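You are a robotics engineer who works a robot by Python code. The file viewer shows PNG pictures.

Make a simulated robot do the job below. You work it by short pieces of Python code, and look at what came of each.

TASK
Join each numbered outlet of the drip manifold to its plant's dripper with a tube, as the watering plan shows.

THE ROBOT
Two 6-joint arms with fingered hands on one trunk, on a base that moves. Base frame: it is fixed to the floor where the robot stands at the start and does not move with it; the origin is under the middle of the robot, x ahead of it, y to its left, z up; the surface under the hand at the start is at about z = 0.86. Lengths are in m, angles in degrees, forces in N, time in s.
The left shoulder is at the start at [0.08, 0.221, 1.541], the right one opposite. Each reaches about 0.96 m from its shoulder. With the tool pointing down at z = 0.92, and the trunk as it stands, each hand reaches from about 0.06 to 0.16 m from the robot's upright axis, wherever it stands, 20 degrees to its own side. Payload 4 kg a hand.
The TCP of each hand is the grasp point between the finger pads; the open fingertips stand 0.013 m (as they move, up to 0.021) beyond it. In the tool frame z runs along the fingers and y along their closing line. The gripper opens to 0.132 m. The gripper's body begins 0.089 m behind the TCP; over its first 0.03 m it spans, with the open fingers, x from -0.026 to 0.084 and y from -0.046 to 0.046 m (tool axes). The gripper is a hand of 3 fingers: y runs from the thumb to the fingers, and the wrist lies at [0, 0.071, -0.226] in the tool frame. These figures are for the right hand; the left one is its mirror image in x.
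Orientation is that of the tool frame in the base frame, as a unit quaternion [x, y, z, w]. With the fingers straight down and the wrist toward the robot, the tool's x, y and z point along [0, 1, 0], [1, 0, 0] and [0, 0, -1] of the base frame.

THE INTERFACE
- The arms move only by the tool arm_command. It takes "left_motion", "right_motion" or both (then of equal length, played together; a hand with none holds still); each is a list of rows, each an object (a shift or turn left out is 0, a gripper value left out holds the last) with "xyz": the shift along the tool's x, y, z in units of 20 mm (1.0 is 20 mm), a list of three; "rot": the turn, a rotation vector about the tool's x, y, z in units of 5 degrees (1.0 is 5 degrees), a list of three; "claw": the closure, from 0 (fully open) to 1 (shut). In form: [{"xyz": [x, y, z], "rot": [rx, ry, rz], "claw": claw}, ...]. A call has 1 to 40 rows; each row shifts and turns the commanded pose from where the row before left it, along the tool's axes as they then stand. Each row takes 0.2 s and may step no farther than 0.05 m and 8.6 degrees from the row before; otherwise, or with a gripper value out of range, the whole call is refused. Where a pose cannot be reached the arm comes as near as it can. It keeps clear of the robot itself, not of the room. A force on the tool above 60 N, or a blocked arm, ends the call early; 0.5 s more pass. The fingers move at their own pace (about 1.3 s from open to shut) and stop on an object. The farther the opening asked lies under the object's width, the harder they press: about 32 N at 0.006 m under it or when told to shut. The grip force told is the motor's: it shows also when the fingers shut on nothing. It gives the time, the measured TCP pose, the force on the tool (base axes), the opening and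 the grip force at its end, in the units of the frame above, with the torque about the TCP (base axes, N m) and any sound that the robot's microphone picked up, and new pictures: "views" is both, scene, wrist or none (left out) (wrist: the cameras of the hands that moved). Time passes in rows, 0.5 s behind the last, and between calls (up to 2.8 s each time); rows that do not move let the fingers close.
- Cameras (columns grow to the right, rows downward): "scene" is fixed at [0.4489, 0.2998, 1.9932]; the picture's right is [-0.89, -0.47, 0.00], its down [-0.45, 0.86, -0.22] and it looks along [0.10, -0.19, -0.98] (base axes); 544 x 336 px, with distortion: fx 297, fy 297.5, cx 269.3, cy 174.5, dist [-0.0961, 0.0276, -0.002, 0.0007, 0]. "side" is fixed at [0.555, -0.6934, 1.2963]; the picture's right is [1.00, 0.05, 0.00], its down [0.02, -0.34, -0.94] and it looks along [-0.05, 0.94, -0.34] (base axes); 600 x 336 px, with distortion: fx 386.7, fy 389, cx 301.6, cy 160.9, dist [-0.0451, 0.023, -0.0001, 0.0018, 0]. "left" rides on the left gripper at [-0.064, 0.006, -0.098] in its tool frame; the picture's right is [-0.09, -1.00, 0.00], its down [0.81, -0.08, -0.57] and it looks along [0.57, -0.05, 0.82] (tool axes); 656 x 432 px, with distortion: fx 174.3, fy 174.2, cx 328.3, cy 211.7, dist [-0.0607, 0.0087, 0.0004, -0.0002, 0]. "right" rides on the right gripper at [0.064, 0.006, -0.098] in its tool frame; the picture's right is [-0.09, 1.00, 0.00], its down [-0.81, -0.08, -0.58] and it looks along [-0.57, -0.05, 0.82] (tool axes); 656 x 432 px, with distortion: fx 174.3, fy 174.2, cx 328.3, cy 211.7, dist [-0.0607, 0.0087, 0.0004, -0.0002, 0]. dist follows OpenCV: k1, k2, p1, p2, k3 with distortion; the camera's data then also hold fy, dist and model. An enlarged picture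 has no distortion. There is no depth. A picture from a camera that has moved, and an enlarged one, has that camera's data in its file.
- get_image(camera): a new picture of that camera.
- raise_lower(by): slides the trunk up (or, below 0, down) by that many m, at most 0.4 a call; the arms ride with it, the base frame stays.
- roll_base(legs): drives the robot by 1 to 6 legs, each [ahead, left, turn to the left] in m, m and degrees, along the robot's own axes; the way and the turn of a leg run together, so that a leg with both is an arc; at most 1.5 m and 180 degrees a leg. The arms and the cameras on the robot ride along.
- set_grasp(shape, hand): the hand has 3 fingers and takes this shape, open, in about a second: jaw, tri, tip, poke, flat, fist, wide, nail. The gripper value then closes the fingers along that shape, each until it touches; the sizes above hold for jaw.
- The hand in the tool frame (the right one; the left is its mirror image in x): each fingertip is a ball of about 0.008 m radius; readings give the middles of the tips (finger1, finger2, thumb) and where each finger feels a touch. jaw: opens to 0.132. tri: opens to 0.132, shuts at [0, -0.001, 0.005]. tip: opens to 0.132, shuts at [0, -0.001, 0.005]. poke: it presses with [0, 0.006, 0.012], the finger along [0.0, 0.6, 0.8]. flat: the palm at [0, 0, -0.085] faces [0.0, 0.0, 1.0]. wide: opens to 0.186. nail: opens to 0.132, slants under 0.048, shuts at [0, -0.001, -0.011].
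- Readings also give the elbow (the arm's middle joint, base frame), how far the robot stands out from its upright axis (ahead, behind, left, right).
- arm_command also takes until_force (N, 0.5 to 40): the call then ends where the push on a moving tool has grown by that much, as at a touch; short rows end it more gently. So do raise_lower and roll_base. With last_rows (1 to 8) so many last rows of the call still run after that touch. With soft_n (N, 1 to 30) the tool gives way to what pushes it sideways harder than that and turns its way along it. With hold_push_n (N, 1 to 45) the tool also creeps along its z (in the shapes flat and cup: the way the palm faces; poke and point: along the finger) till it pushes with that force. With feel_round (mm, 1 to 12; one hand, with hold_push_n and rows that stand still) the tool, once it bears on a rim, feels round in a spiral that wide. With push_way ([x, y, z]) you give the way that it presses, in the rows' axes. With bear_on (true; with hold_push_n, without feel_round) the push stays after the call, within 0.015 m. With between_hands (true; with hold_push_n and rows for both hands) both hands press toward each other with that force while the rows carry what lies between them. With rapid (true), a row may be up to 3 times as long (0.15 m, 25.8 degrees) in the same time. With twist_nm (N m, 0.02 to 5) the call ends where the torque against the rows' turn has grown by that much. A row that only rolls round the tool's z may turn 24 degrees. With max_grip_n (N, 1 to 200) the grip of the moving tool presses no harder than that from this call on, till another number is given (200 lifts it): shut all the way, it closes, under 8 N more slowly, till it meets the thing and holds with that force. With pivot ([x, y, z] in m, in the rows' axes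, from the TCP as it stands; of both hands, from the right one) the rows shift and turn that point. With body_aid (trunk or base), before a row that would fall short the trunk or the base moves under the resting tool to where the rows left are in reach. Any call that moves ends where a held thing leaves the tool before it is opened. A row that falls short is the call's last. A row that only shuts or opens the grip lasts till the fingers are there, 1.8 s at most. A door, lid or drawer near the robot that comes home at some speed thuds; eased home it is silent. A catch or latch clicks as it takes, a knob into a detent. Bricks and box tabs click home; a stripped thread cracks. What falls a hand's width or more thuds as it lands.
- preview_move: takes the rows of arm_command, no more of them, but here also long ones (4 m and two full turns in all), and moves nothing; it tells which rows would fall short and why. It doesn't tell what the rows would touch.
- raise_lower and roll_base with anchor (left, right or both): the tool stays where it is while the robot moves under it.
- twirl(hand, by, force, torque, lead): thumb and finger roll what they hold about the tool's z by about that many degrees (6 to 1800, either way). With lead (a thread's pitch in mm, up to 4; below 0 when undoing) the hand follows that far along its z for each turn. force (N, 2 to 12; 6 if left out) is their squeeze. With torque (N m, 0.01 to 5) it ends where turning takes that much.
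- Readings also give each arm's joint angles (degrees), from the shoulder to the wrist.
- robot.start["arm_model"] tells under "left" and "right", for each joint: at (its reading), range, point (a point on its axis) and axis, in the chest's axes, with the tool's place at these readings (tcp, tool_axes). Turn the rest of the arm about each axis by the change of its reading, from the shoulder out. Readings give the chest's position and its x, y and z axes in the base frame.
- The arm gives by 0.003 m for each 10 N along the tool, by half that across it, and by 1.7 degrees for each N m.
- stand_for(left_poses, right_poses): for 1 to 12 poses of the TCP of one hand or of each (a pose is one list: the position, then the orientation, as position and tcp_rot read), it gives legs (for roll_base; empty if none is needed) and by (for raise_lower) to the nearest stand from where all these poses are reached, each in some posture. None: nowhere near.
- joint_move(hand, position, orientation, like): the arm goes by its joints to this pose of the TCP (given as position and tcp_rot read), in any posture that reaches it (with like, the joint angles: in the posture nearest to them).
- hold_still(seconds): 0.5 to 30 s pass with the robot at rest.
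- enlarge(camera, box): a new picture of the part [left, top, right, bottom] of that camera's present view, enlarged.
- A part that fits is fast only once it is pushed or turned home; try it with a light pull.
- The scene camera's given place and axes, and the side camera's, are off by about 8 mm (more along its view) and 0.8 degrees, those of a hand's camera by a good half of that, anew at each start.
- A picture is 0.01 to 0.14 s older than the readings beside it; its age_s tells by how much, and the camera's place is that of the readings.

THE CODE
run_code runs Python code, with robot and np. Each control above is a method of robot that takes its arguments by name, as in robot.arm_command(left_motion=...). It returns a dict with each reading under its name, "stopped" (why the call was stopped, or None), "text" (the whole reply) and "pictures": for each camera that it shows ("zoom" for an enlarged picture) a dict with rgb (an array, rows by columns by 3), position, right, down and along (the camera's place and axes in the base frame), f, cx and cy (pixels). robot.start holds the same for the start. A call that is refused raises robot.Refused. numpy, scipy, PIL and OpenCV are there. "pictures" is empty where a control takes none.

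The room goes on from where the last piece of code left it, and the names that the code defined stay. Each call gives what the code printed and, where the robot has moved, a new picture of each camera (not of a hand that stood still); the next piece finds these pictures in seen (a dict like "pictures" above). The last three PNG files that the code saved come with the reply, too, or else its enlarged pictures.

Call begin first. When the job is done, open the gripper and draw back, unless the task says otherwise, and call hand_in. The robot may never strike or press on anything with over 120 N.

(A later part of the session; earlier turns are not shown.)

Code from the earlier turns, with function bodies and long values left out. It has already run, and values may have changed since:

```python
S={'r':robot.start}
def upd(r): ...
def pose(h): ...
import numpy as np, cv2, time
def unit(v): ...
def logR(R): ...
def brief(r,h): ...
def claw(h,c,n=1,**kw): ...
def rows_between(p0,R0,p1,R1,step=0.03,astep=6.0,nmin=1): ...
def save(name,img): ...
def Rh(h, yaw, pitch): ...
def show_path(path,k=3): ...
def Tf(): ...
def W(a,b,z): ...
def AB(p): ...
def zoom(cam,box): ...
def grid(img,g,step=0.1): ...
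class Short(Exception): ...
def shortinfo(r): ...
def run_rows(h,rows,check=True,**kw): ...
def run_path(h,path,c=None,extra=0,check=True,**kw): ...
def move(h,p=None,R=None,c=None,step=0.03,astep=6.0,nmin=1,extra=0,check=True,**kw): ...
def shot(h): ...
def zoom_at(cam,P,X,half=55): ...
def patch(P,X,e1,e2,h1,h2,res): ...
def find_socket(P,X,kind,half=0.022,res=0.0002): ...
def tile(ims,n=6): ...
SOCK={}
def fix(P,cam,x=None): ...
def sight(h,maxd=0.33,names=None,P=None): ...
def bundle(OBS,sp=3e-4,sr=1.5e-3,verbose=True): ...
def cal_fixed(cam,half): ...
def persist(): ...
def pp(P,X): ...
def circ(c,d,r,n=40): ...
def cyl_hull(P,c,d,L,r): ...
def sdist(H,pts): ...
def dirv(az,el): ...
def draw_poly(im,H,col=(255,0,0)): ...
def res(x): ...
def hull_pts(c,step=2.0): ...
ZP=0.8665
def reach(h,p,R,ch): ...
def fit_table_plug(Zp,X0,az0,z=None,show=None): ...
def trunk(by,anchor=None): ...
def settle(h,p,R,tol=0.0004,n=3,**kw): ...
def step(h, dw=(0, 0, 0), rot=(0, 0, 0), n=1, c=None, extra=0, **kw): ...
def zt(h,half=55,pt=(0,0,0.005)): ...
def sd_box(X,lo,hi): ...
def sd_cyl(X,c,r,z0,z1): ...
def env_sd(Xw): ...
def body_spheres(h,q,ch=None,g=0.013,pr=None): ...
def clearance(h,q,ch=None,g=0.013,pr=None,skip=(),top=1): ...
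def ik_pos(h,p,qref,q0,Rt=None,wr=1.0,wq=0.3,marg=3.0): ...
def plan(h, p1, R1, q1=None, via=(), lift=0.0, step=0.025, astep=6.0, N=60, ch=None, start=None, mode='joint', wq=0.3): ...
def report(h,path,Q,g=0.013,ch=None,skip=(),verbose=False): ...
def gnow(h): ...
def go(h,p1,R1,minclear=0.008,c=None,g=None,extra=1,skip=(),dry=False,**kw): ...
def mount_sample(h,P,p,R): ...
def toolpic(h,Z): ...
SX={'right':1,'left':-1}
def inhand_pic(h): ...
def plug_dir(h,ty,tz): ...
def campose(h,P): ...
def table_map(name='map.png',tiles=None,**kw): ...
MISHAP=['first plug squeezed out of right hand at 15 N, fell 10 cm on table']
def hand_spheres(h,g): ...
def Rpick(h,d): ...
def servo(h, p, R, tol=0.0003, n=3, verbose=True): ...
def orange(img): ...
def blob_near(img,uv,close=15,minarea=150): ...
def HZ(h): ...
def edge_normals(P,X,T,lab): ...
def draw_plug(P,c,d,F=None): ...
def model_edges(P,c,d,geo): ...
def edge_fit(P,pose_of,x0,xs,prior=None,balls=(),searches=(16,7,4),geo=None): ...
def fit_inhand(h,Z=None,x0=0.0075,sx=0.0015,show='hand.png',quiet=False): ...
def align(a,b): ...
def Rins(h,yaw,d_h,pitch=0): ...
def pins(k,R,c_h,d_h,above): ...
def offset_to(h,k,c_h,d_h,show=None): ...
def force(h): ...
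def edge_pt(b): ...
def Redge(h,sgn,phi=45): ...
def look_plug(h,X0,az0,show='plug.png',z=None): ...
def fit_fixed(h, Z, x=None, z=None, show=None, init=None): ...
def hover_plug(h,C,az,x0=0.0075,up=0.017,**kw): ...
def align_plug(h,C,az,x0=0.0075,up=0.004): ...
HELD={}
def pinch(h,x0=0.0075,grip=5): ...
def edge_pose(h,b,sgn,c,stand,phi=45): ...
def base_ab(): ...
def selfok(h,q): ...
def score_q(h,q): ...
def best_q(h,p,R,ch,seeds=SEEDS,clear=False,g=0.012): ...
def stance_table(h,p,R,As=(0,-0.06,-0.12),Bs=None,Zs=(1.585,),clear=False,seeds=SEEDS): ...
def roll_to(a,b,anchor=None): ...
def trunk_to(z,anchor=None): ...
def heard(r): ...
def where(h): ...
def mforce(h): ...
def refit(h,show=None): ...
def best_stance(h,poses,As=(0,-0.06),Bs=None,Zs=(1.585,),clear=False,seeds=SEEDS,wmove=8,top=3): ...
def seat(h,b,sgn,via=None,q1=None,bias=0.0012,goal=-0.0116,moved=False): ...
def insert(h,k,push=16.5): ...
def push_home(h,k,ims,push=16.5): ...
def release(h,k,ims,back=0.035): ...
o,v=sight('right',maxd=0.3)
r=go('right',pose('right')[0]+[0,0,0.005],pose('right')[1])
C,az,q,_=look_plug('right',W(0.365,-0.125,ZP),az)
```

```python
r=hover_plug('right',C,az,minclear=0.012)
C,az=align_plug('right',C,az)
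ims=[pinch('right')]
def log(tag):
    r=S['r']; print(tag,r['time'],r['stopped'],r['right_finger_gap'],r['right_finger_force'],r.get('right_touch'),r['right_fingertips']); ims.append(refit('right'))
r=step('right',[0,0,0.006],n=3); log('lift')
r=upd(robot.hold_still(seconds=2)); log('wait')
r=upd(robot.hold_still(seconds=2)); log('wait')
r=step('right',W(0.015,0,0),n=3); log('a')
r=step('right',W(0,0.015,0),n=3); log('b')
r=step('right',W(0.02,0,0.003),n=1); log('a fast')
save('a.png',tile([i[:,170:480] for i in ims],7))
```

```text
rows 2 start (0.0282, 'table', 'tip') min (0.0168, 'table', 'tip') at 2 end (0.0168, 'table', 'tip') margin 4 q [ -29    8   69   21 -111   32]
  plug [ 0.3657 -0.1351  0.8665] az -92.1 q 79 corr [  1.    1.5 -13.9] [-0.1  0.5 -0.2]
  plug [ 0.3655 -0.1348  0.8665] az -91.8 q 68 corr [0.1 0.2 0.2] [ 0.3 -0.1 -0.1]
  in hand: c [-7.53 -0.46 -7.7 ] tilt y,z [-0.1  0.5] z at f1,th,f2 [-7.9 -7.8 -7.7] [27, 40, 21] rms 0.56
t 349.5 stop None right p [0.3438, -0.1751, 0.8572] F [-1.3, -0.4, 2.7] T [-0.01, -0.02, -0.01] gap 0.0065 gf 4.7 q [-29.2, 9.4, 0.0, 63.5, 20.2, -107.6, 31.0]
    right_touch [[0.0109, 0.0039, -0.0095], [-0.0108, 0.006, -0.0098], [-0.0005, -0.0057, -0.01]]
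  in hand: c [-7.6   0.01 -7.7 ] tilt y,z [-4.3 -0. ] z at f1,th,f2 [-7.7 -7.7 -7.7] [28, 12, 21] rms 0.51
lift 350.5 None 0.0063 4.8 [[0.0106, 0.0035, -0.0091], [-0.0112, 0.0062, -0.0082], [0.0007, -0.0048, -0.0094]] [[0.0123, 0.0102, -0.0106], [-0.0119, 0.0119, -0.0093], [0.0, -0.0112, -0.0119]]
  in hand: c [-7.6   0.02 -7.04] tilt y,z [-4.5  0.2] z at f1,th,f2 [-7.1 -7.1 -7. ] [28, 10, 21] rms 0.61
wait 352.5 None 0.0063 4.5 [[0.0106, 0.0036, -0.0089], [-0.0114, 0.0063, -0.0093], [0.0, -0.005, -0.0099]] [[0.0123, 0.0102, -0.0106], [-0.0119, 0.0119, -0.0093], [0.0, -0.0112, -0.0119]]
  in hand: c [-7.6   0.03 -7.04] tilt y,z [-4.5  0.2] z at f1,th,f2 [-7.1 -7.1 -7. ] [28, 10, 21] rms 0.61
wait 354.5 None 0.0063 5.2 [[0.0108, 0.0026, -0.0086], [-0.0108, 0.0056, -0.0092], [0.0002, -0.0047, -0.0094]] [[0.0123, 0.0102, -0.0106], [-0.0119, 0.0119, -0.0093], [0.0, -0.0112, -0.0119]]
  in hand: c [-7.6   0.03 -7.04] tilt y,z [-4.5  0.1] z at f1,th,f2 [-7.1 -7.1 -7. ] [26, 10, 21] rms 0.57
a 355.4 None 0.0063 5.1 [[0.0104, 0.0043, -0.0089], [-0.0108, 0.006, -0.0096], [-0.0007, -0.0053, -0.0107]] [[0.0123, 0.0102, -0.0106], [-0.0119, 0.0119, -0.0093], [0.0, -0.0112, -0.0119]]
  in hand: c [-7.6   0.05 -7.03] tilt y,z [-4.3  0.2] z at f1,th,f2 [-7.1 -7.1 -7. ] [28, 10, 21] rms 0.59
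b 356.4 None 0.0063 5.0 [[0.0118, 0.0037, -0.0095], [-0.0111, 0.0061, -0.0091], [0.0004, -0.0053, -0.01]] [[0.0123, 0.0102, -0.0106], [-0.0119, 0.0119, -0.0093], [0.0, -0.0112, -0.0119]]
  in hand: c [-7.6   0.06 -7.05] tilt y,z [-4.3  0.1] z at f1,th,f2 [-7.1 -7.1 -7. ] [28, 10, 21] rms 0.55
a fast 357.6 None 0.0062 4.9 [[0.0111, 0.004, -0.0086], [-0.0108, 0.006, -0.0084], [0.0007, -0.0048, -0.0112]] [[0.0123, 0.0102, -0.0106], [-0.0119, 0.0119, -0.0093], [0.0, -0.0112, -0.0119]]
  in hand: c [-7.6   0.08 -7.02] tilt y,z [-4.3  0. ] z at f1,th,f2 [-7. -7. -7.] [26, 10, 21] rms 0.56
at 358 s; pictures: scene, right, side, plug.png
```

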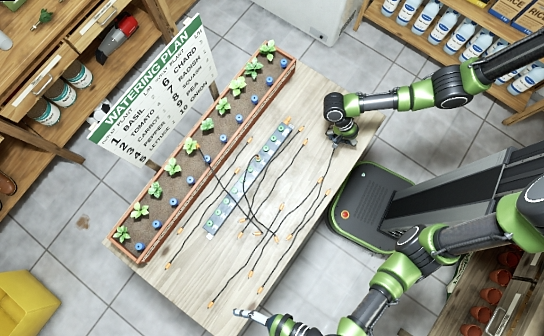

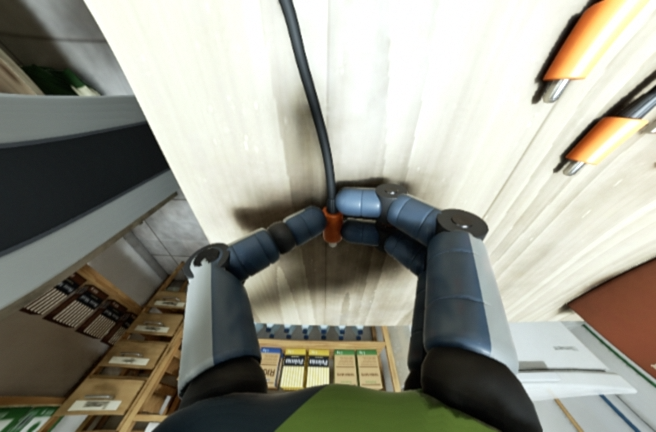

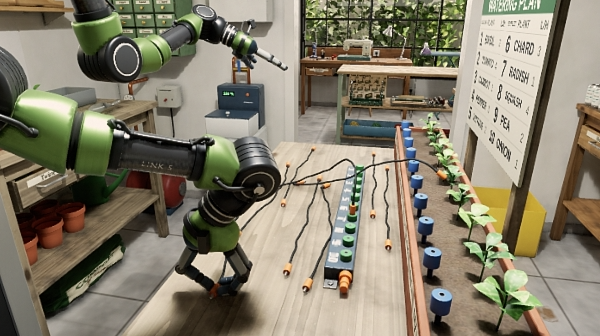

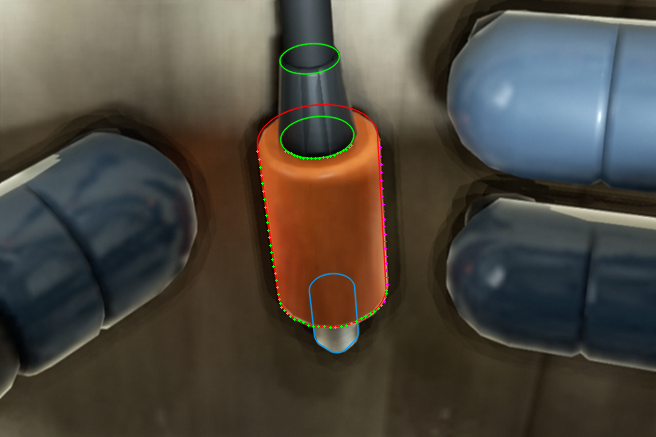

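```python
ims=[]
B_=Tf()[1]; A_=Tf()[0]
try:
    r=step('right',[0,0,0.008],n=2); log('lift slow')
    r=step('right',rot=-B_*8,n=3); log('roll slow')
    r=step('right',[0,0,0.012],n=1); log('lift fast')
    r=step('right',rot=-B_*8,n=1); log('roll fast')
    p0,R0=pose('right'); t=robot.preview_move(right_motion=rows_between(p0,R0,p0+[0.02,0,0],R0))['text']; r=upd(robot.hold_still(seconds=0.5)); log('preview')
    r=step('right',W(0.04,0.03,0),n=3); log('move')
except Short as e: print(e)
```

```text
lift slow 361.5 None 0.0061 4.8 [[0.0107, 0.003, -0.0075], [-0.0108, 0.006, -0.0075], [-0.0004, -0.0054, -0.01]] [[0.0123, 0.0102, -0.0106], [-0.0119, 0.0119, -0.0093], [0.0, -0.0112, -0.0119]]
  in hand: c [-7.6   0.13 -6.86] tilt y,z [-4.3 -0.9] z at f1,th,f2 [-6.5 -6.7 -6.9] [24, 11, 21] rms 0.49
roll slow 362.8 None 0.006 5.5 [[0.0114, 0.0035, -0.0079], [-0.0111, 0.006, -0.0078], [-0.0009, -0.0054, -0.0099]] [[0.0123, 0.0102, -0.0106], [-0.0119, 0.0119, -0.0093], [0.0, -0.0112, -0.0119]]
  in hand: c [-7.6   0.13 -6.82] tilt y,z [-4.4 -1.6] z at f1,th,f2 [-6.3 -6.6 -6.9] [24, 11, 21] rms 0.49
lift fast 364.1 None 0.0035 4.9 [[0.0114, 0.0035, -0.0079], [-0.0111, 0.006, -0.0078], [-0.0009, -0.0054, -0.0099]] [[0.0123, 0.0073, -0.0117], [-0.0119, 0.0096, -0.0119], [0.0005, -0.0088, -0.0133]]
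  in hand: c [-7.6  -7.55 16.26] tilt y,z [3.3 4.6] z at f1,th,f2 [14.7 15.6 16.6] [5, 18, 21] rms 0.61
STOPPED stopped in row 1 (right hand): the held thing left the tool; the commanded pose is now the measured one
at 365 s; pictures: scene, right, side, 781_zoom.png, 784_zoom.png, 787_zoom.png
```

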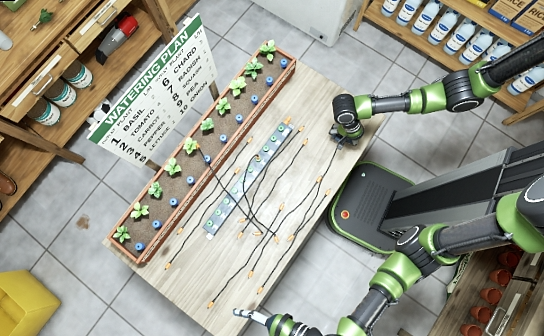

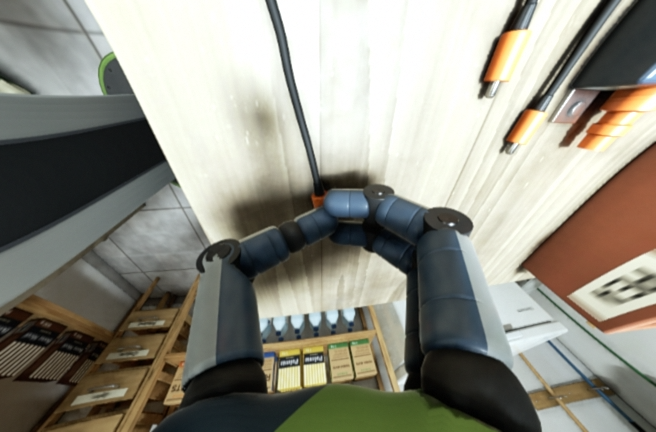

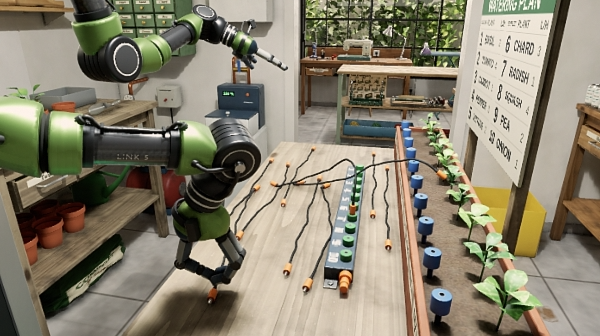

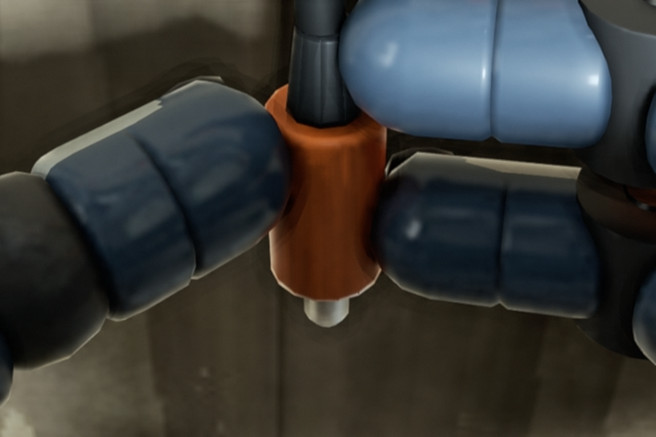

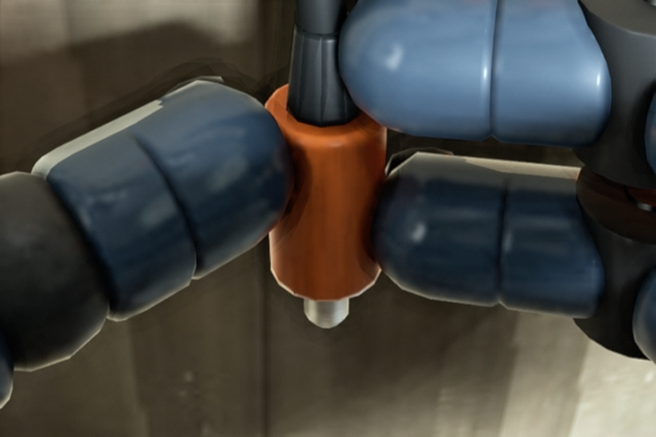

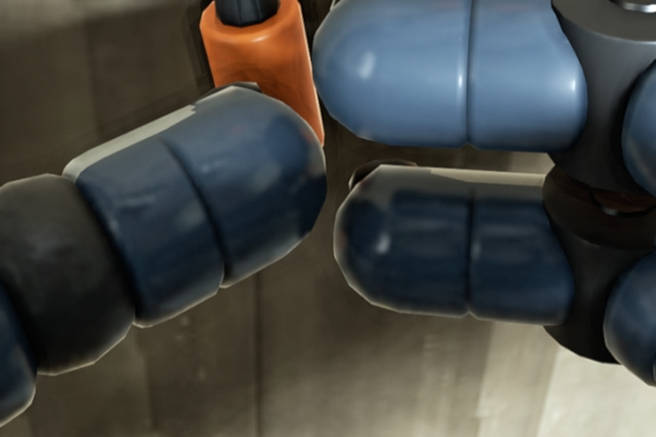

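```python
MISHAP.append('test: T5 plug fell ~2.5 cm again')
r=claw('right',0.8,n=2,max_grip_n=5)
p,R=pose('right'); C,az,q,_=look_plug('right',np.r_[p[:2],ZP]+dirv(az,0)*0.007,az); print(AB(C),np.degrees(az),q)
r=hover_plug('right',C,az,minclear=0.012)
C,az=align_plug('right',C,az)
ims=[pinch('right')]
r=upd(robot.arm_command(right_motion=[{'claw':1.0}]*3,max_grip_n=11)); log('11N')
try:
    for i in range(5):
        r=step('right',[0,0,0.006],-B_*(0 if i<2 else 5),n=3); log('lift %d'%i)
except Short as e: print(e)
```

```text
[ 0.3962 -0.1239  0.8665] -87.75317186139058 90
rows 2 start (0.0251, 'table', 'tip') min (0.0168, 'table', 'tip') at 2 end (0.0168, 'table', 'tip') margin 5 q [ -28   14   60   17 -110   27]
  plug [ 0.3959 -0.1223  0.8665] az -87.8 q 90 corr [ -0.6   1.8 -11.4] [-0.2  0.1 -0.1]
  plug [ 0.3966 -0.1228  0.8665] az -87.9 q 89 corr [ 0.9 -0.6 -0.1] [-0.2 -0.  -0. ]
  in hand: c [-7.53 -0.21 -7.7 ] tilt y,z [-0.1  0.7] z at f1,th,f2 [-7.9 -7.8 -7.6] [27, 40, 21] rms 0.56
t 374.3 stop None right p [0.3761, -0.1684, 0.8584] F [1.1, 0.7, 2.9] T [0.03, -0.01, -0.01] gap 0.0072 gf 5.4 q [-28.6, 15.6, 0.0, 55.0, 17.0, -106.7, 26.0]
    right_touch [[0.011, 0.0057, -0.0088], [-0.0102, 0.0064, -0.0087], [-0.0001, -0.0057, -0.0088]]
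  in hand: c [-7.53  0.26 -7.7 ] tilt y,z [-4.1  0.2] z at f1,th,f2 [-7.8 -7.7 -7.7] [27, 11, 21] rms 0.54
11N 375.0 None 0.0071 11.7 [[0.0112, 0.0048, -0.0099], [-0.0115, 0.0073, -0.0102], [0.0003, -0.0048, -0.0117]] [[0.0119, 0.0108, -0.0112], [-0.0118, 0.0119, -0.0102], [0.0003, -0.0109, -0.0127]]
  in hand: c [-7.53  0.39 -8.11] tilt y,z [-4.2  0.3] z at f1,th,f2 [-8.2 -8.1 -8.1] [26, 10, 21] rms 0.55
lift 0 376.7 None 0.0067 11.5 [[0.0107, 0.0047, -0.0101], [-0.0103, 0.0062, -0.0088], [0.0006, -0.0047, -0.0109]] [[0.0119, 0.0108, -0.0112], [-0.0118, 0.0119, -0.0102], [0.0003, -0.0109, -0.0127]]
  in hand: c [-7.53  0.26 -7.61] tilt y,z [-4.4  1. ] z at f1,th,f2 [-8.  -7.7 -7.5] [24, 9, 21] rms 0.51
lift 1 377.8 None 0.0067 10.7 [[0.0114, 0.005, -0.0098], [-0.0107, 0.0059, -0.0096], [0.0001, -0.004, -0.0107]] [[0.0119, 0.0108, -0.0112], [-0.0118, 0.0119, -0.0102], [0.0003, -0.0109, -0.0127]]
  in hand: c [-7.53  0.29 -7.61] tilt y,z [-4.6  1.1] z at f1,th,f2 [-8.  -7.8 -7.5] [24, 9, 17] rms 0.51
lift 2 379.0 None 0.0067 10.7 [[0.0118, 0.005, -0.0102], [-0.0107, 0.0059, -0.0092], [0.0, -0.0052, -0.0113]] [[0.0119, 0.0108, -0.0112], [-0.0118, 0.0119, -0.0102], [0.0003, -0.0109, -0.0127]]
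  in hand: c [-7.53  0.27 -7.58] tilt y,z [-4.5  1. ] z at f1,th,f2 [-7.9 -7.7 -7.5] [22, 9, 19] rms 0.51
lift 3 380.6 None 0.0067 11.0 [[0.0109, 0.0049, -0.01], [-0.0113, 0.0059, -0.0093], [0.0, -0.0048, -0.0105]] [[0.0119, 0.0108, -0.0112], [-0.0118, 0.0119, -0.0102], [0.0003, -0.0109, -0.0127]]
  in hand: c [-7.53  0.25 -7.54] tilt y,z [-4.5  1. ] z at f1,th,f2 [-7.9 -7.7 -7.5] [20, 9, 20] rms 0.50
lift 4 381.9 None 0.0067 11.1 [[0.0106, 0.0044, -0.0102], [-0.0108, 0.0059, -0.0087], [0.0004, -0.0048, -0.011]] [[0.0119, 0.0108, -0.0112], [-0.0118, 0.0119, -0.0102], [0.0003, -0.0109, -0.0127]]
  in hand: c [-7.53  0.26 -7.45] tilt y,z [-4.5  1.2] z at f1,th,f2 [-7.9 -7.6 -7.4] [20, 9, 20] rms 0.48
at 382 s; pictures: scene, right, side, plug.png
```

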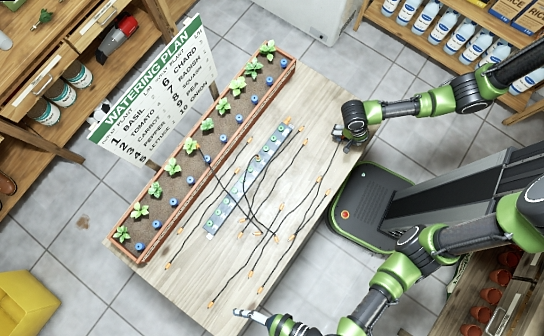

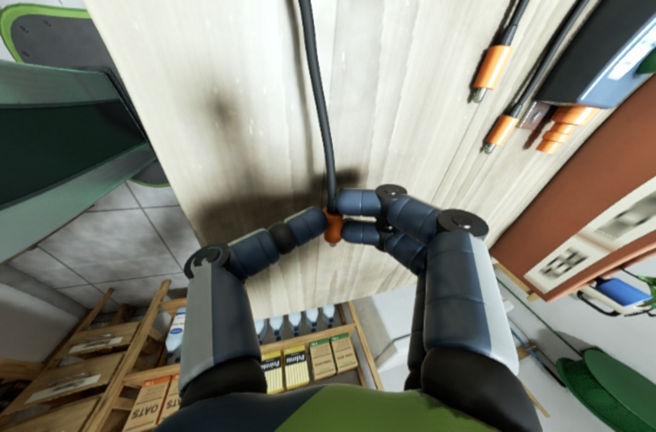

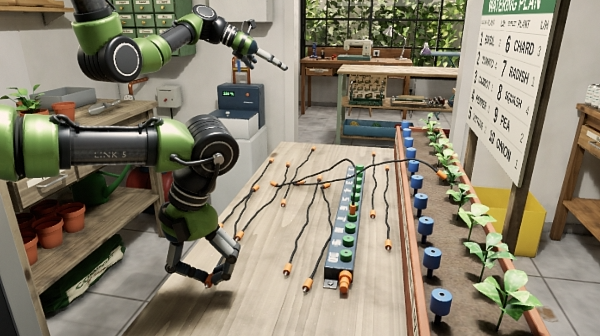

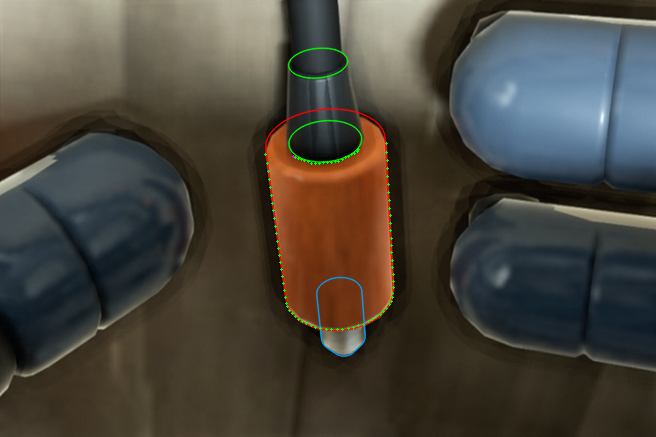

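```python
src=open('lib27.py').read()
src=src.replace("minclear=0.001,step=0.018,astep=6,q1=q1)","minclear=0.001,step=0.008,astep=3,q1=q1,N=90)")
src=src.replace("    upd(robot.arm_command(**{h+'_motion':[{'claw':1.0}]*2},max_grip_n=2.5)); tries=0\n","    tries=0; low=False\n")
src=src.replace("        if Fn<2.0 and i<5: continue\n","        if not low and (Fn>1.2 or i>=2):\n            upd(robot.arm_command(**{h+'_motion':[{'claw':1.0}]*3},max_grip_n=2.5)); low=True\n        if Fn<2.0 and i<5: continue\n")
src=src.replace("step(h,-zt*0.008,n=3); r=upd(robot.arm_command(**{h+'_motion':[{'claw':1.0}]*3},max_grip_n=6))","step(h,-zt*0.002); upd(robot.arm_command(**{h+'_motion':[{'claw':1.0}]*2},max_grip_n=5)); step(h,-zt*0.007,n=3); r=upd(robot.arm_command(**{h+'_motion':[{'claw':1.0}]*3},max_grip_n=9))")
open('lib27.py','w').write(src); exec(src)
src=open('lib24.py').read().replace("    brief(r,h); c,d,im=fit_fixed(h,inhand_pic(h),z=ZG[sh]); HELD[h]=(c,d)\n","    print('  pinch gap',r[h+'_finger_gap'],r.get(h+'_touch')); c,d,im=fit_fixed(h,inhand_pic(h),z=ZG[sh]); HELD[h]=(c,d)\n    upd(robot.arm_command(**{h+'_motion':[{'claw':1.0}]*3},max_grip_n=11))\n")
open('lib24.py','w').write(src); exec(src.replace('HELD={}',''))
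seat('right',0.0,-1,via=[])
```

```text
rows 30 start (0.0254, 'table', 'tip') min (0.0085, 'manifold', 'tip') at 30 end (0.0085, 'manifold', 'tip') margin 12 q [-38  31  33  -4 -61  48]
  in hand: c [-7.53  0.34 -7.32] tilt y,z [-4.3  1.4] z at f1,th,f2 [-7.8 -7.5 -7.2] [26, 9, 17] rms 0.39
  in hand: c [-7.53  0.27 -7.75] tilt y,z [-4.6 -0.7] z at f1,th,f2 [-7.5 -7.7 -7.8] [25, 12, 19] rms 0.43
   push 3.8 N at 48 deg
  in hand: c [-7.53  0.39 -9.49] tilt y,z [-5.  -1.5] z at f1,th,f2 [-9.  -9.3 -9.6] [27, 12, 20] rms 0.37
   push 10.4 N at 57 deg
  in hand: c [ -7.53   0.16 -11.83] tilt y,z [-4.4 -2.1] z at f1,th,f2 [-11.1 -11.6 -12. ] [29, 16, 21] rms 0.42
   push 8.5 N at 54 deg
  in hand: c [ -7.53   0.36 -11.25] tilt y,z [-4.6 -2.2] z at f1,th,f2 [-10.5 -11.  -11.4] [25, 13, 20] rms 0.45
  touch [[0.0106, 0.0055, -0.0105], [-0.011, 0.0055, -0.0106], [-0.0015, -0.0064, -0.0121]]
at 398 s; pictures: scene, right, side, seat.png
```

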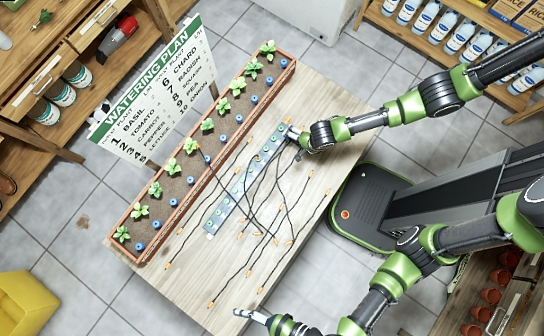

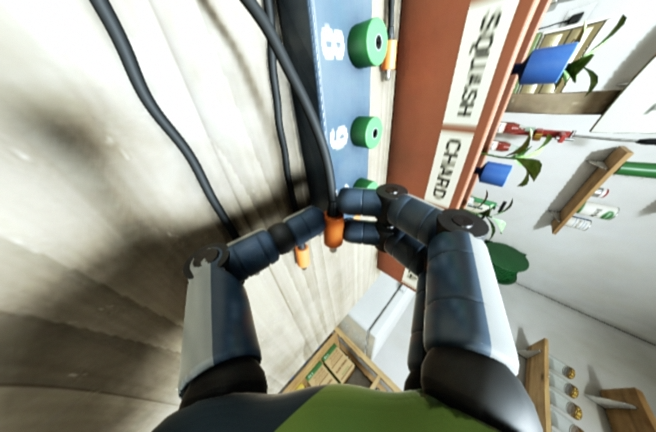

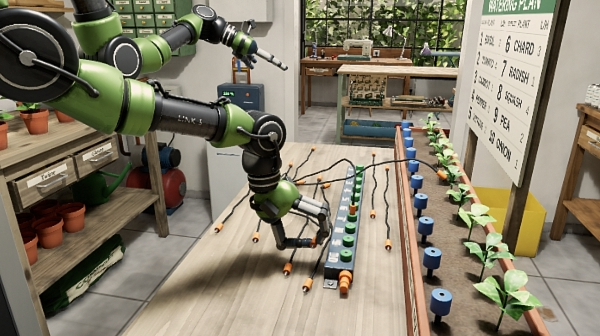

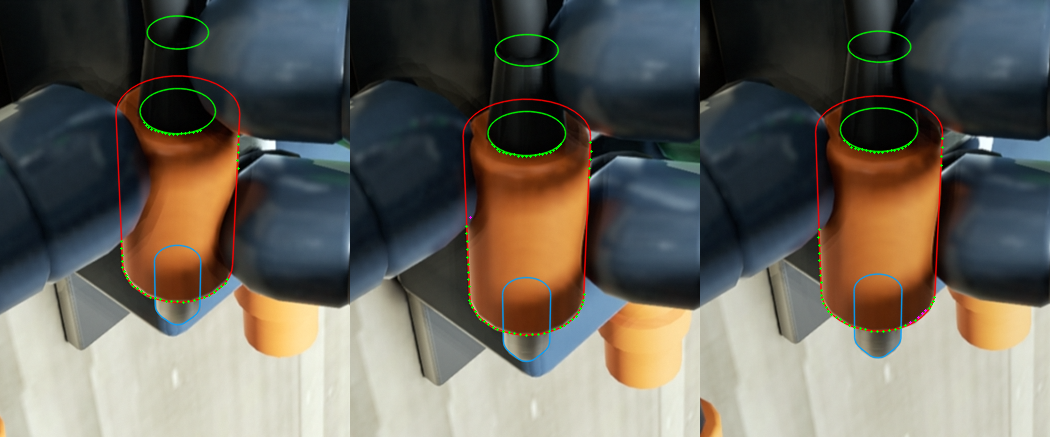

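```python
r=go('right',W(0.53,-0.10,0.97),Rh('right',25,50),step=0.02,astep=5)
r=go('right',W(0.51,-0.27,0.98),Rh('right',15,45),step=0.02,astep=5)
im=refit('right')
r=go('right',W(0.60,-0.12,1.04),Rh('right',10,30),step=0.02,astep=5)
r=trunk_to(1.47,'right')
r=roll_to(-0.005,-0.03,'right')
img,g,Zs=table_map(tiles=[2,3,4,5,7],a0=0.28,a1=0.8,b0=-0.3,b1=0.5)
```

```text
rows 15 start (0.0247, 'table', 'dj') min (0.0303, 'manifold', 'tip') at 1 end (0.1007, 'table', 'tip') margin 42 q [-13  -2  87  53 -67  49]
rows 9 start (0.1018, 'table', 'tip') min (0.1027, 'table', 'tip') at 1 end (0.1092, 'table', 'dj') margin 38 q [ 13 -13  98  58 -77  34]
  in hand: c [ -7.53   0.49 -11.89] tilt y,z [ -3.6 -10.3] z at f1,th,f2 [ -8.3 -10.5 -12.7] [20, 9, 21] rms 0.37
rows 10 start (0.1079, 'table', 'dj') min (0.1139, 'table', 'tip') at 1 end (0.1257, 'planter', 'dj') margin 42 q [-12  -4  91  61 -45  40]
base [-0.004 -0.032] -0.0 None
at 417 s; pictures: scene, right, left, side, map.png
```

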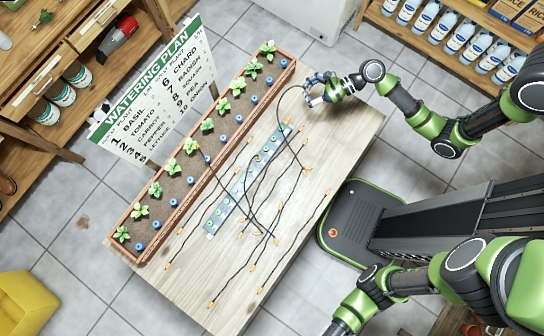

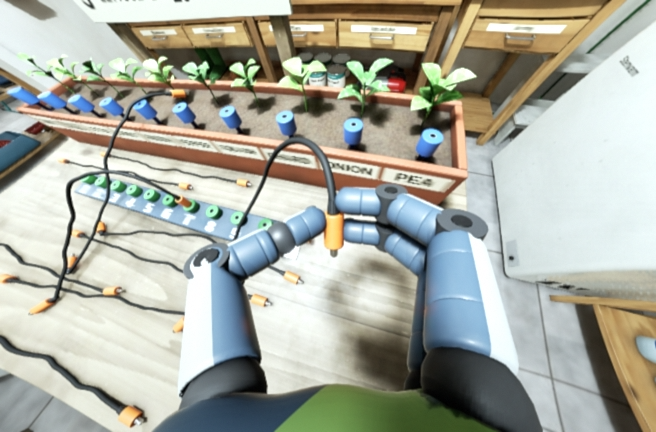

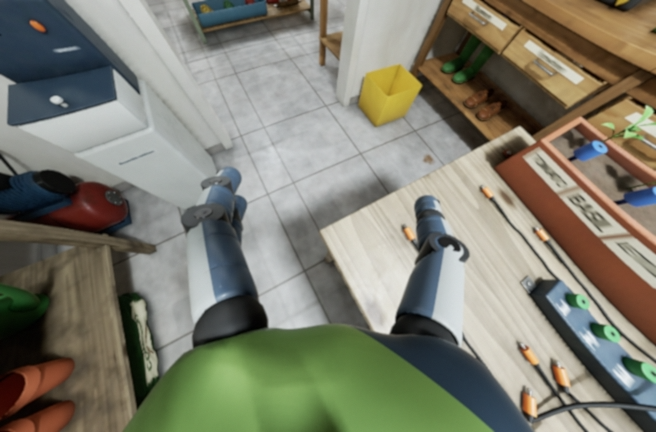

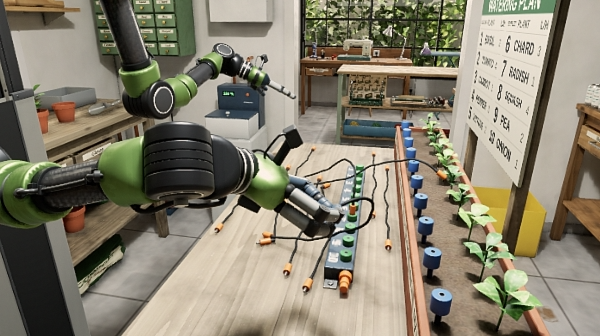

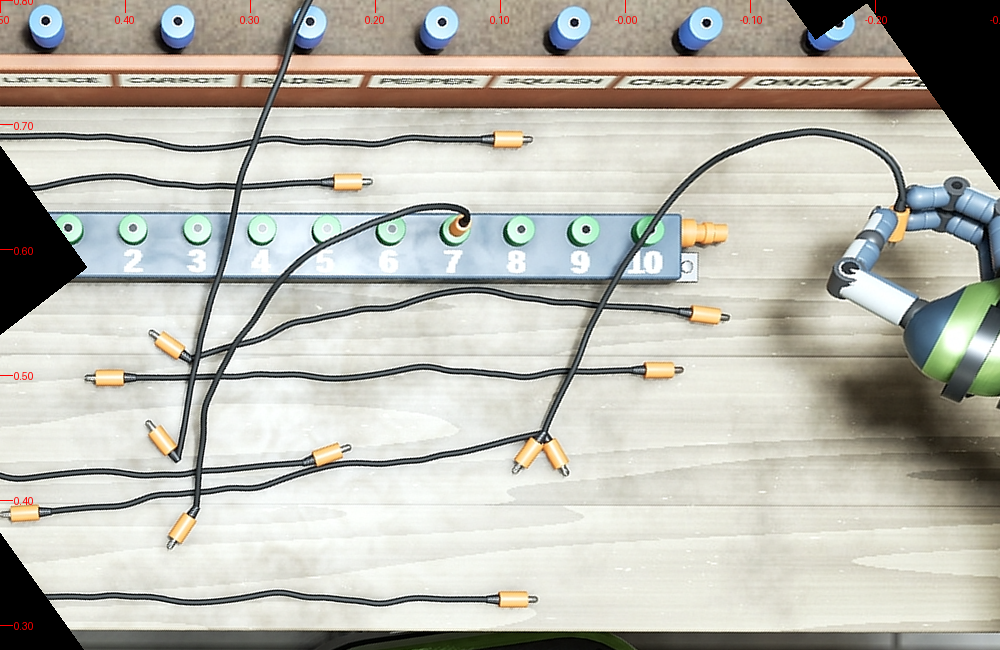

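```python
r=claw('right',1.0,n=2,max_grip_n=12); im=refit('right'); c,d=HELD['right']
Ri=Rins('right',8,d); pi=pins('d7',Ri,c,d,0.02)
r=go('right',pi,Ri,via=[W(0.68,0.03,1.06)],step=0.015,astep=4,q1=[-14,18,0,62,105,-34,-18]); brief(r,'right')
im=refit('right','hand.png')
```

```text
in hand: c [ -7.53   0.76 -12.18] tilt y,z [ -3.2 -16.4] z at f1,th,f2 [ -6.4 -10.  -13.5] [23, 11, 21] rms 0.51
rows 22 start (0.1252, 'planter', 'dj') min (0.025, 'd8', 'mj') at 21 end (0.0253, 'd8', 'mj') margin 34 q [-15  24  44 130 -47 -57]
t 427.3 stop None right p [0.7514, -0.0236, 1.041] F [0.0, 0.0, 0.2] T [-0.04, 0.01, 0.03] gap 0.0064 gf 12.0 q [-14.7, 23.7, 0.0, 44.9, 129.9, -46.4, -56.2]
    right_touch [[0.0101, 0.0047, -0.0064], [-0.0109, 0.0071, -0.0112], [-0.0009, -0.0054, -0.0112]]
  in hand: c [ -7.53   0.85 -12.17] tilt y,z [ -2.4 -19.1] z at f1,th,f2 [ -5.4  -9.6 -13.7] [24, 14, 12] rms 0.41
at 427 s; pictures: scene, right, side, hand.png
```

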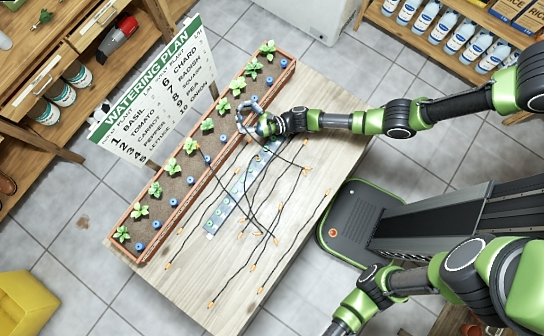

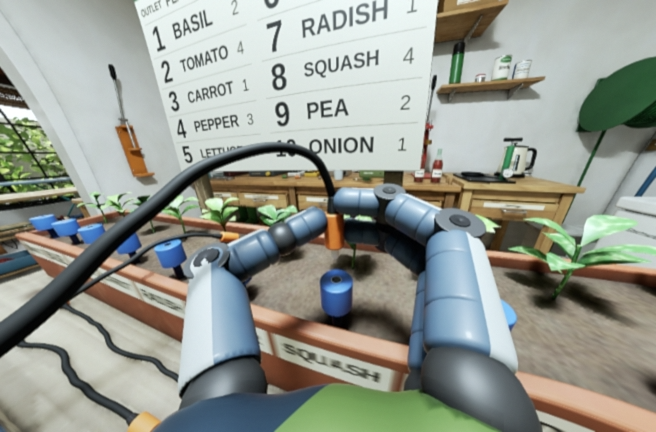

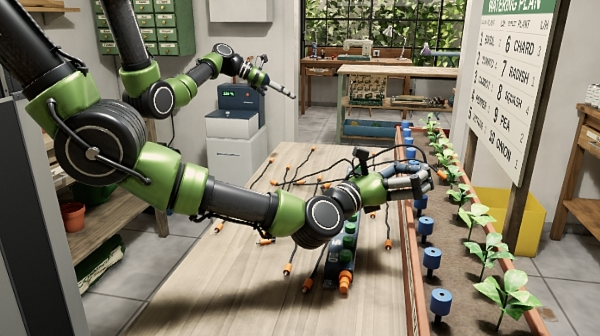

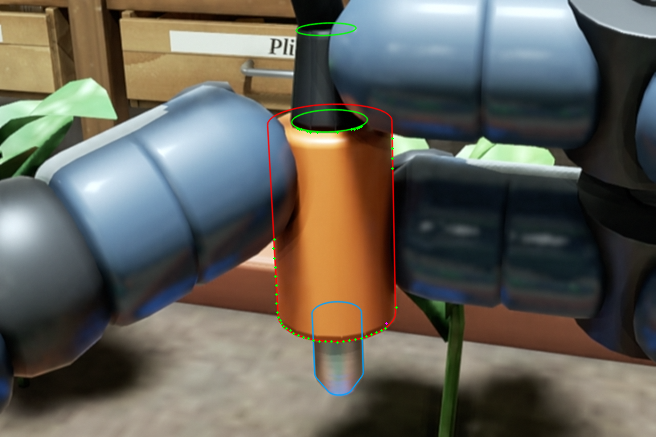

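```python
lib=r'''
def tilt(h): d=HELD[h][1]; return np.degrees(np.arctan2(d[2],abs(d[0])))
def straighten(h,k,yaw,goal=0.0):
    # pin leans toward the palm: hook it behind the socket and draw back (or in front of it and push)
    c,d=HELD[h]; sg=1 if tilt(h)<goal else -1; R=Rins(h,yaw,unit([d[0],d[1],np.tan(np.radians(goal))*abs(d[0])])); hd=unit(np.r_[R[:2,2],0]); rs=0.011 if k[0]=='o' else 0.0125
    tip=SOCK[k]+sg*hd*(rs+0.0027+0.004)+[0,0,-0.0045]; p=tip-R@(c+d*0.0203)
    move(h,p+[0,0,0.013],R,step=0.01,astep=3,extra=1); refit(h); c,d=HELD[h]; p=tip-R@(c+d*0.0203)
    pc,Rc=where(h); step(h,np.r_[(p-pc)[:2],0.004+(p-pc)[2]],np.degrees(logR(R@Rc.T)),extra=1)
    pc,Rc=where(h); r=step(h,p-pc,n=4,until_force=3)
    if r['stopped']: raise Short('touched early')
    low=False; ims=[]
    for i in range(16):
        r=step(h,-sg*hd*(0.002 if not low else 0.0015),extra=2); F=mforce(h)
        if not low and (sg*F@hd>0.7 or i>=3):
            upd(robot.arm_command(**{h+'_motion':[{'claw':1.0}]*2},max_grip_n=5)); low=True
        if low:
            ims.append(refit(h)); print('    F',F)
            if sg*(tilt(h)-goal)>-0.5 or np.linalg.norm(F)>9: break
    step(h,sg*hd*0.003); upd(robot.arm_command(**{h+'_motion':[{'claw':1.0}]*2},max_grip_n=10)); step(h,[0,0,0.02],n=3); ims.append(refit(h))
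    save('str.png',tile([i[:,150:500] for i in ims[:1]+ims[-3:]],4))
'''
open('lib28.py','w').write(lib); exec(lib)
straighten('right','d7',8)
```

```text
in hand: c [ -7.53   0.84 -12.02] tilt y,z [ -2.2 -18.8] z at f1,th,f2 [ -5.4  -9.5 -13.5] [21, 13, 19] rms 0.54
  in hand: c [ -7.53   0.94 -10.61] tilt y,z [ -2.1 -15. ] z at f1,th,f2 [ -5.4  -8.6 -11.8] [26, 17, 18] rms 0.55
    F [2.08 0.05 0.1 ]
  in hand: c [ -7.53   0.78 -10.07] tilt y,z [ -2.5 -12.8] z at f1,th,f2 [ -5.6  -8.4 -11.1] [23, 16, 18] rms 0.41
    F [1.28 0.1  0.22]
  in hand: c [-7.53  0.7  -9.63] tilt y,z [ -2.6 -11. ] z at f1,th,f2 [ -5.8  -8.2 -10.5] [27, 15, 18] rms 0.49
    F [ 1.15 -0.12  0.17]
  in hand: c [ -7.53 -11.81   4.42] tilt y,z [27.5  6.9] z at f1,th,f2 [2.1 3.5 5. ] [1, 3, 10] rms 0.65
    F [ 1.22 -0.32  0.05]
  in hand: c [-7.53  0.55 -9.94] tilt y,z [ -3.4 -12.6] z at f1,th,f2 [ -5.6  -8.2 -10.9] [23, 13, 19] rms 0.61
at 442 s; pictures: scene, right, side, str.png
```

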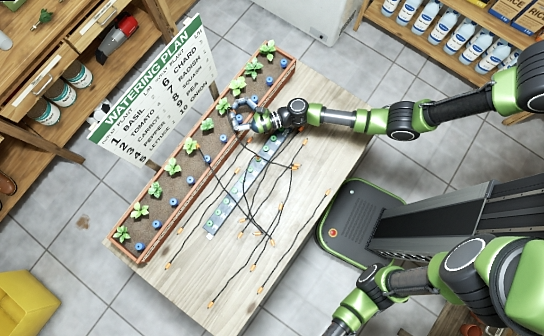

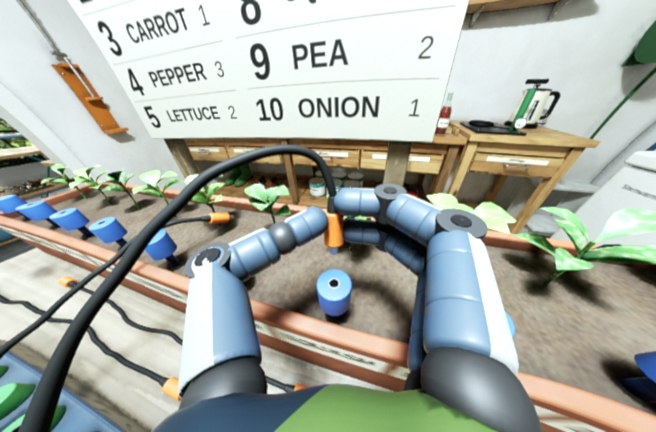

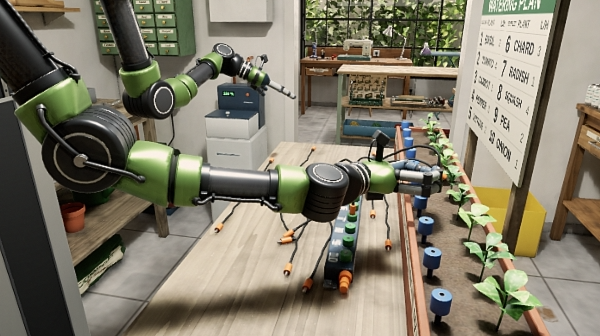

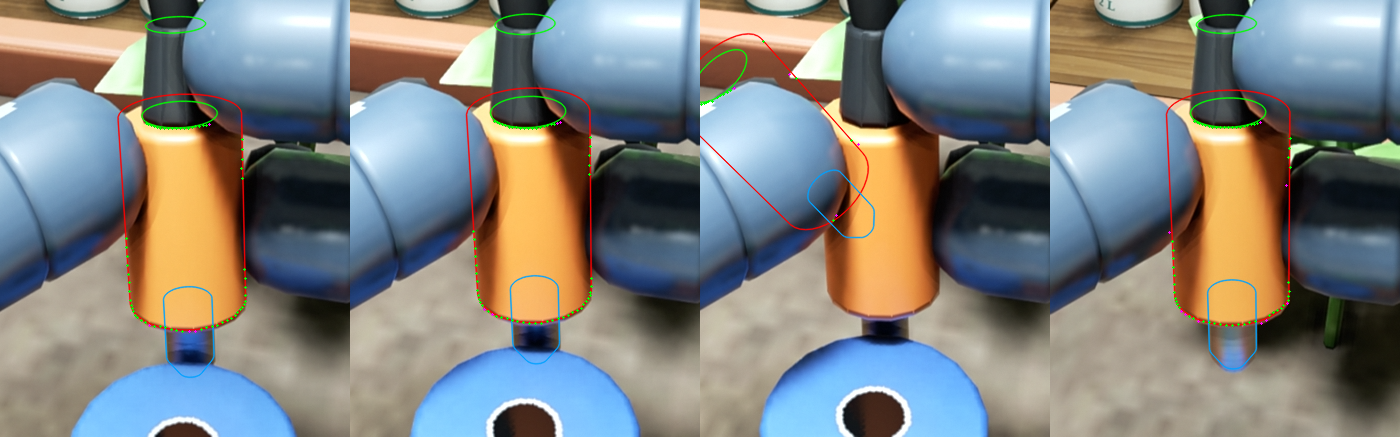

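```python
src=open('lib27.py').read()
src=src.replace("def seat(h,b,sgn,via=None,q1=None,bias=0.0012,goal=-0.0116,moved=False):","def edge_pose(h,b,sgn,c,stand,phi=45,tz=0):\n    R=Redge(h,sgn,phi)@rvd([0,1,0],-tz*SX[h]); return edge_pt(b)-Redge(h,sgn,phi)[:,2]*(0.0064+stand)-R@c,R\ndef seat(h,b,sgn,via=None,q1=None,bias=0.0012,goal=-0.0116,moved=False,tz=3.5):")
src=src.replace("edge_pose(h,b,sgn,c,0.004); pe=pe+up*bias; zt=Re[:,2]","edge_pose(h,b,sgn,c,0.005,tz=tz); pe=pe+up*bias; zt=Redge(h,sgn)[:,2]").replace("edge_pose(h,b,sgn,c,st);","edge_pose(h,b,sgn,c,st+0.011*abs(np.radians(tilt(h)-tz)),tz=tz);")
src=src.replace("        if c[2]<goal: break\n","        if c[2]-d[2]/abs(d[0])*abs(c[0])<goal: break\n").replace("if not -0.0128<c[2]<-0.0100:","if not -0.0130<c[2]-d[2]/abs(d[0])*abs(c[0])<-0.0100:")
src=src.replace("max_grip_n=9))\n    ims.append(refit(h))","max_grip_n=15)); r=upd(robot.arm_command(**{h+'_motion':[{'claw':1.0}]*3},max_grip_n=10))\n    ims.append(refit(h))")
open('lib27.py','w').write(src); exec(src)
lib=r'''
def refit(h,show=None):
    Z=inhand_pic(h); c0,d0=HELD[h]; balls=[(np.array(t),0.008) for t in S['r'][h+'_fingertips']]
    po=lambda v:(np.array([c0[0],v[0],v[1]]),plug_dir(h,v[2],v[3])); best=None
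    for dz,dt in ((0,0),(0.002,0),(-0.002,0),(0.001,-0.12),(-0.001,0.12)):
        F=edge_fit(Z,po,[c0[1],c0[2]+dz,d0[1]/abs(d0[0]),d0[2]/abs(d0[0])+dt],[1e-3,1e-3,.03,.03],prior=lambda v:np.array([v[2]/0.2,v[3]/0.4]),balls=balls,searches=(14,7,4))
        if F is None: continue
        F['score']=sum(F['n'])+F['n'][2]-5*F['rms']
        if best is None or F['score']>best['score']: best=F
        if F['n'][0]>=20 and F['n'][2]>=12: break
    F=best
    if F is None or F['n'][0]<12 or F['n'][2]<6:
        save('hand.png',Z['rgb']); raise Short('plug fit failed %s'%(None if F is None else F['n']))
    cc,d=po(F['x']); HELD[h]=(cc,d); im=draw_plug(Z,cc,d,F)
    if show: save(show,im)
    print('  in hand: y %.1f tilt y,z'%(cc[1]*1000),np.round(np.degrees(np.arctan(F['x'][2:4])),1),'z at f1,th,f2',np.round([1000*(cc[2]+d[2]*(t*SX[h]-cc[0])/d[0]) for t in (0.012,0,-0.012)],1),F['n'])
    return im
'''
open('lib29.py','w').write(lib); exec(lib)
print(Redge('right',-1).T@(-Tf()[1]),edge_pose('right',0,-1,c,0,tz=3.5)[1].T@(-Tf()[1]))
r=claw('right',1.0,n=2,max_grip_n=12)
r=go('right',W(0.58,0.0,1.0),Redge('right',-1,72),via=[W(0.66,0.04,1.06)],step=0.012,astep=3.5,N=90); im=refit('right')
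seat('right',0.0,-1,via=[W(0.55,0.0,0.94)])
```

```text
[-1.      0.0019 -0.    ] [-0.9981  0.0019  0.061 ]
rows 35 start (0.0102, 'plants', 'dj') min (0.0151, 'plants', 'dj') at 1 end (0.0755, 'o10', 'dj') margin 35 q [-32  -2 105 -21 -78  40]
  in hand: y 0.4 tilt y,z [ -4. -14.] z at f1,th,f2 [ -5.4  -8.4 -11.4] [22, 11, 21]
rows 18 start (0.0738, 'o10', 'dj') min (0.0066, 'manifold', 'tip') at 18 end (0.0066, 'manifold', 'tip') margin 23 q [-28   9  86  -5 -92  38]
  in hand: y 0.4 tilt y,z [ -4.7 -12.8] z at f1,th,f2 [ -5.7  -8.4 -11.1] [29, 13, 21]
  in hand: y 0.4 tilt y,z [-9.1 -7.5] z at f1,th,f2 [ -7.4  -8.9 -10.5] [26, 8, 15]
   push 2.6 N at 53 deg
  in hand: y 0.5 tilt y,z [-6.  -9.6] z at f1,th,f2 [ -7.7  -9.7 -11.7] [28, 16, 21]
   push 5.8 N at 61 deg
  in hand: y 1.2 tilt y,z [ -4.5 -10.9] z at f1,th,f2 [ -8.4 -10.7 -13. ] [22, 16, 21]
   push 7.0 N at 74 deg
  in hand: y 1.2 tilt y,z [ -4.5 -10.9] z at f1,th,f2 [ -8.4 -10.7 -13.1] [22, 16, 21]
   push 7.5 N at 77 deg
  in hand: y 1.2 tilt y,z [ -4.7 -12. ] z at f1,th,f2 [ -8.5 -11.1 -13.7] [24, 17, 21]
   push 6.0 N at 79 deg
  in hand: y 1.4 tilt y,z [ -3.8 -13. ] z at f1,th,f2 [ -9.1 -11.8 -14.6] [23, 16, 21]
   push 7.5 N at 77 deg
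  in hand: y 1.3 tilt y,z [ -7.4 -11.8] z at f1,th,f2 [ -8.9 -11.4 -13.9] [26, 10, 14]
  touch [[0.0104, 0.0052, -0.0069], [-0.0109, 0.0071, -0.0102], [-0.0013, -0.0052, -0.0106]]
at 468 s; pictures: scene, right, side, seat.png
```

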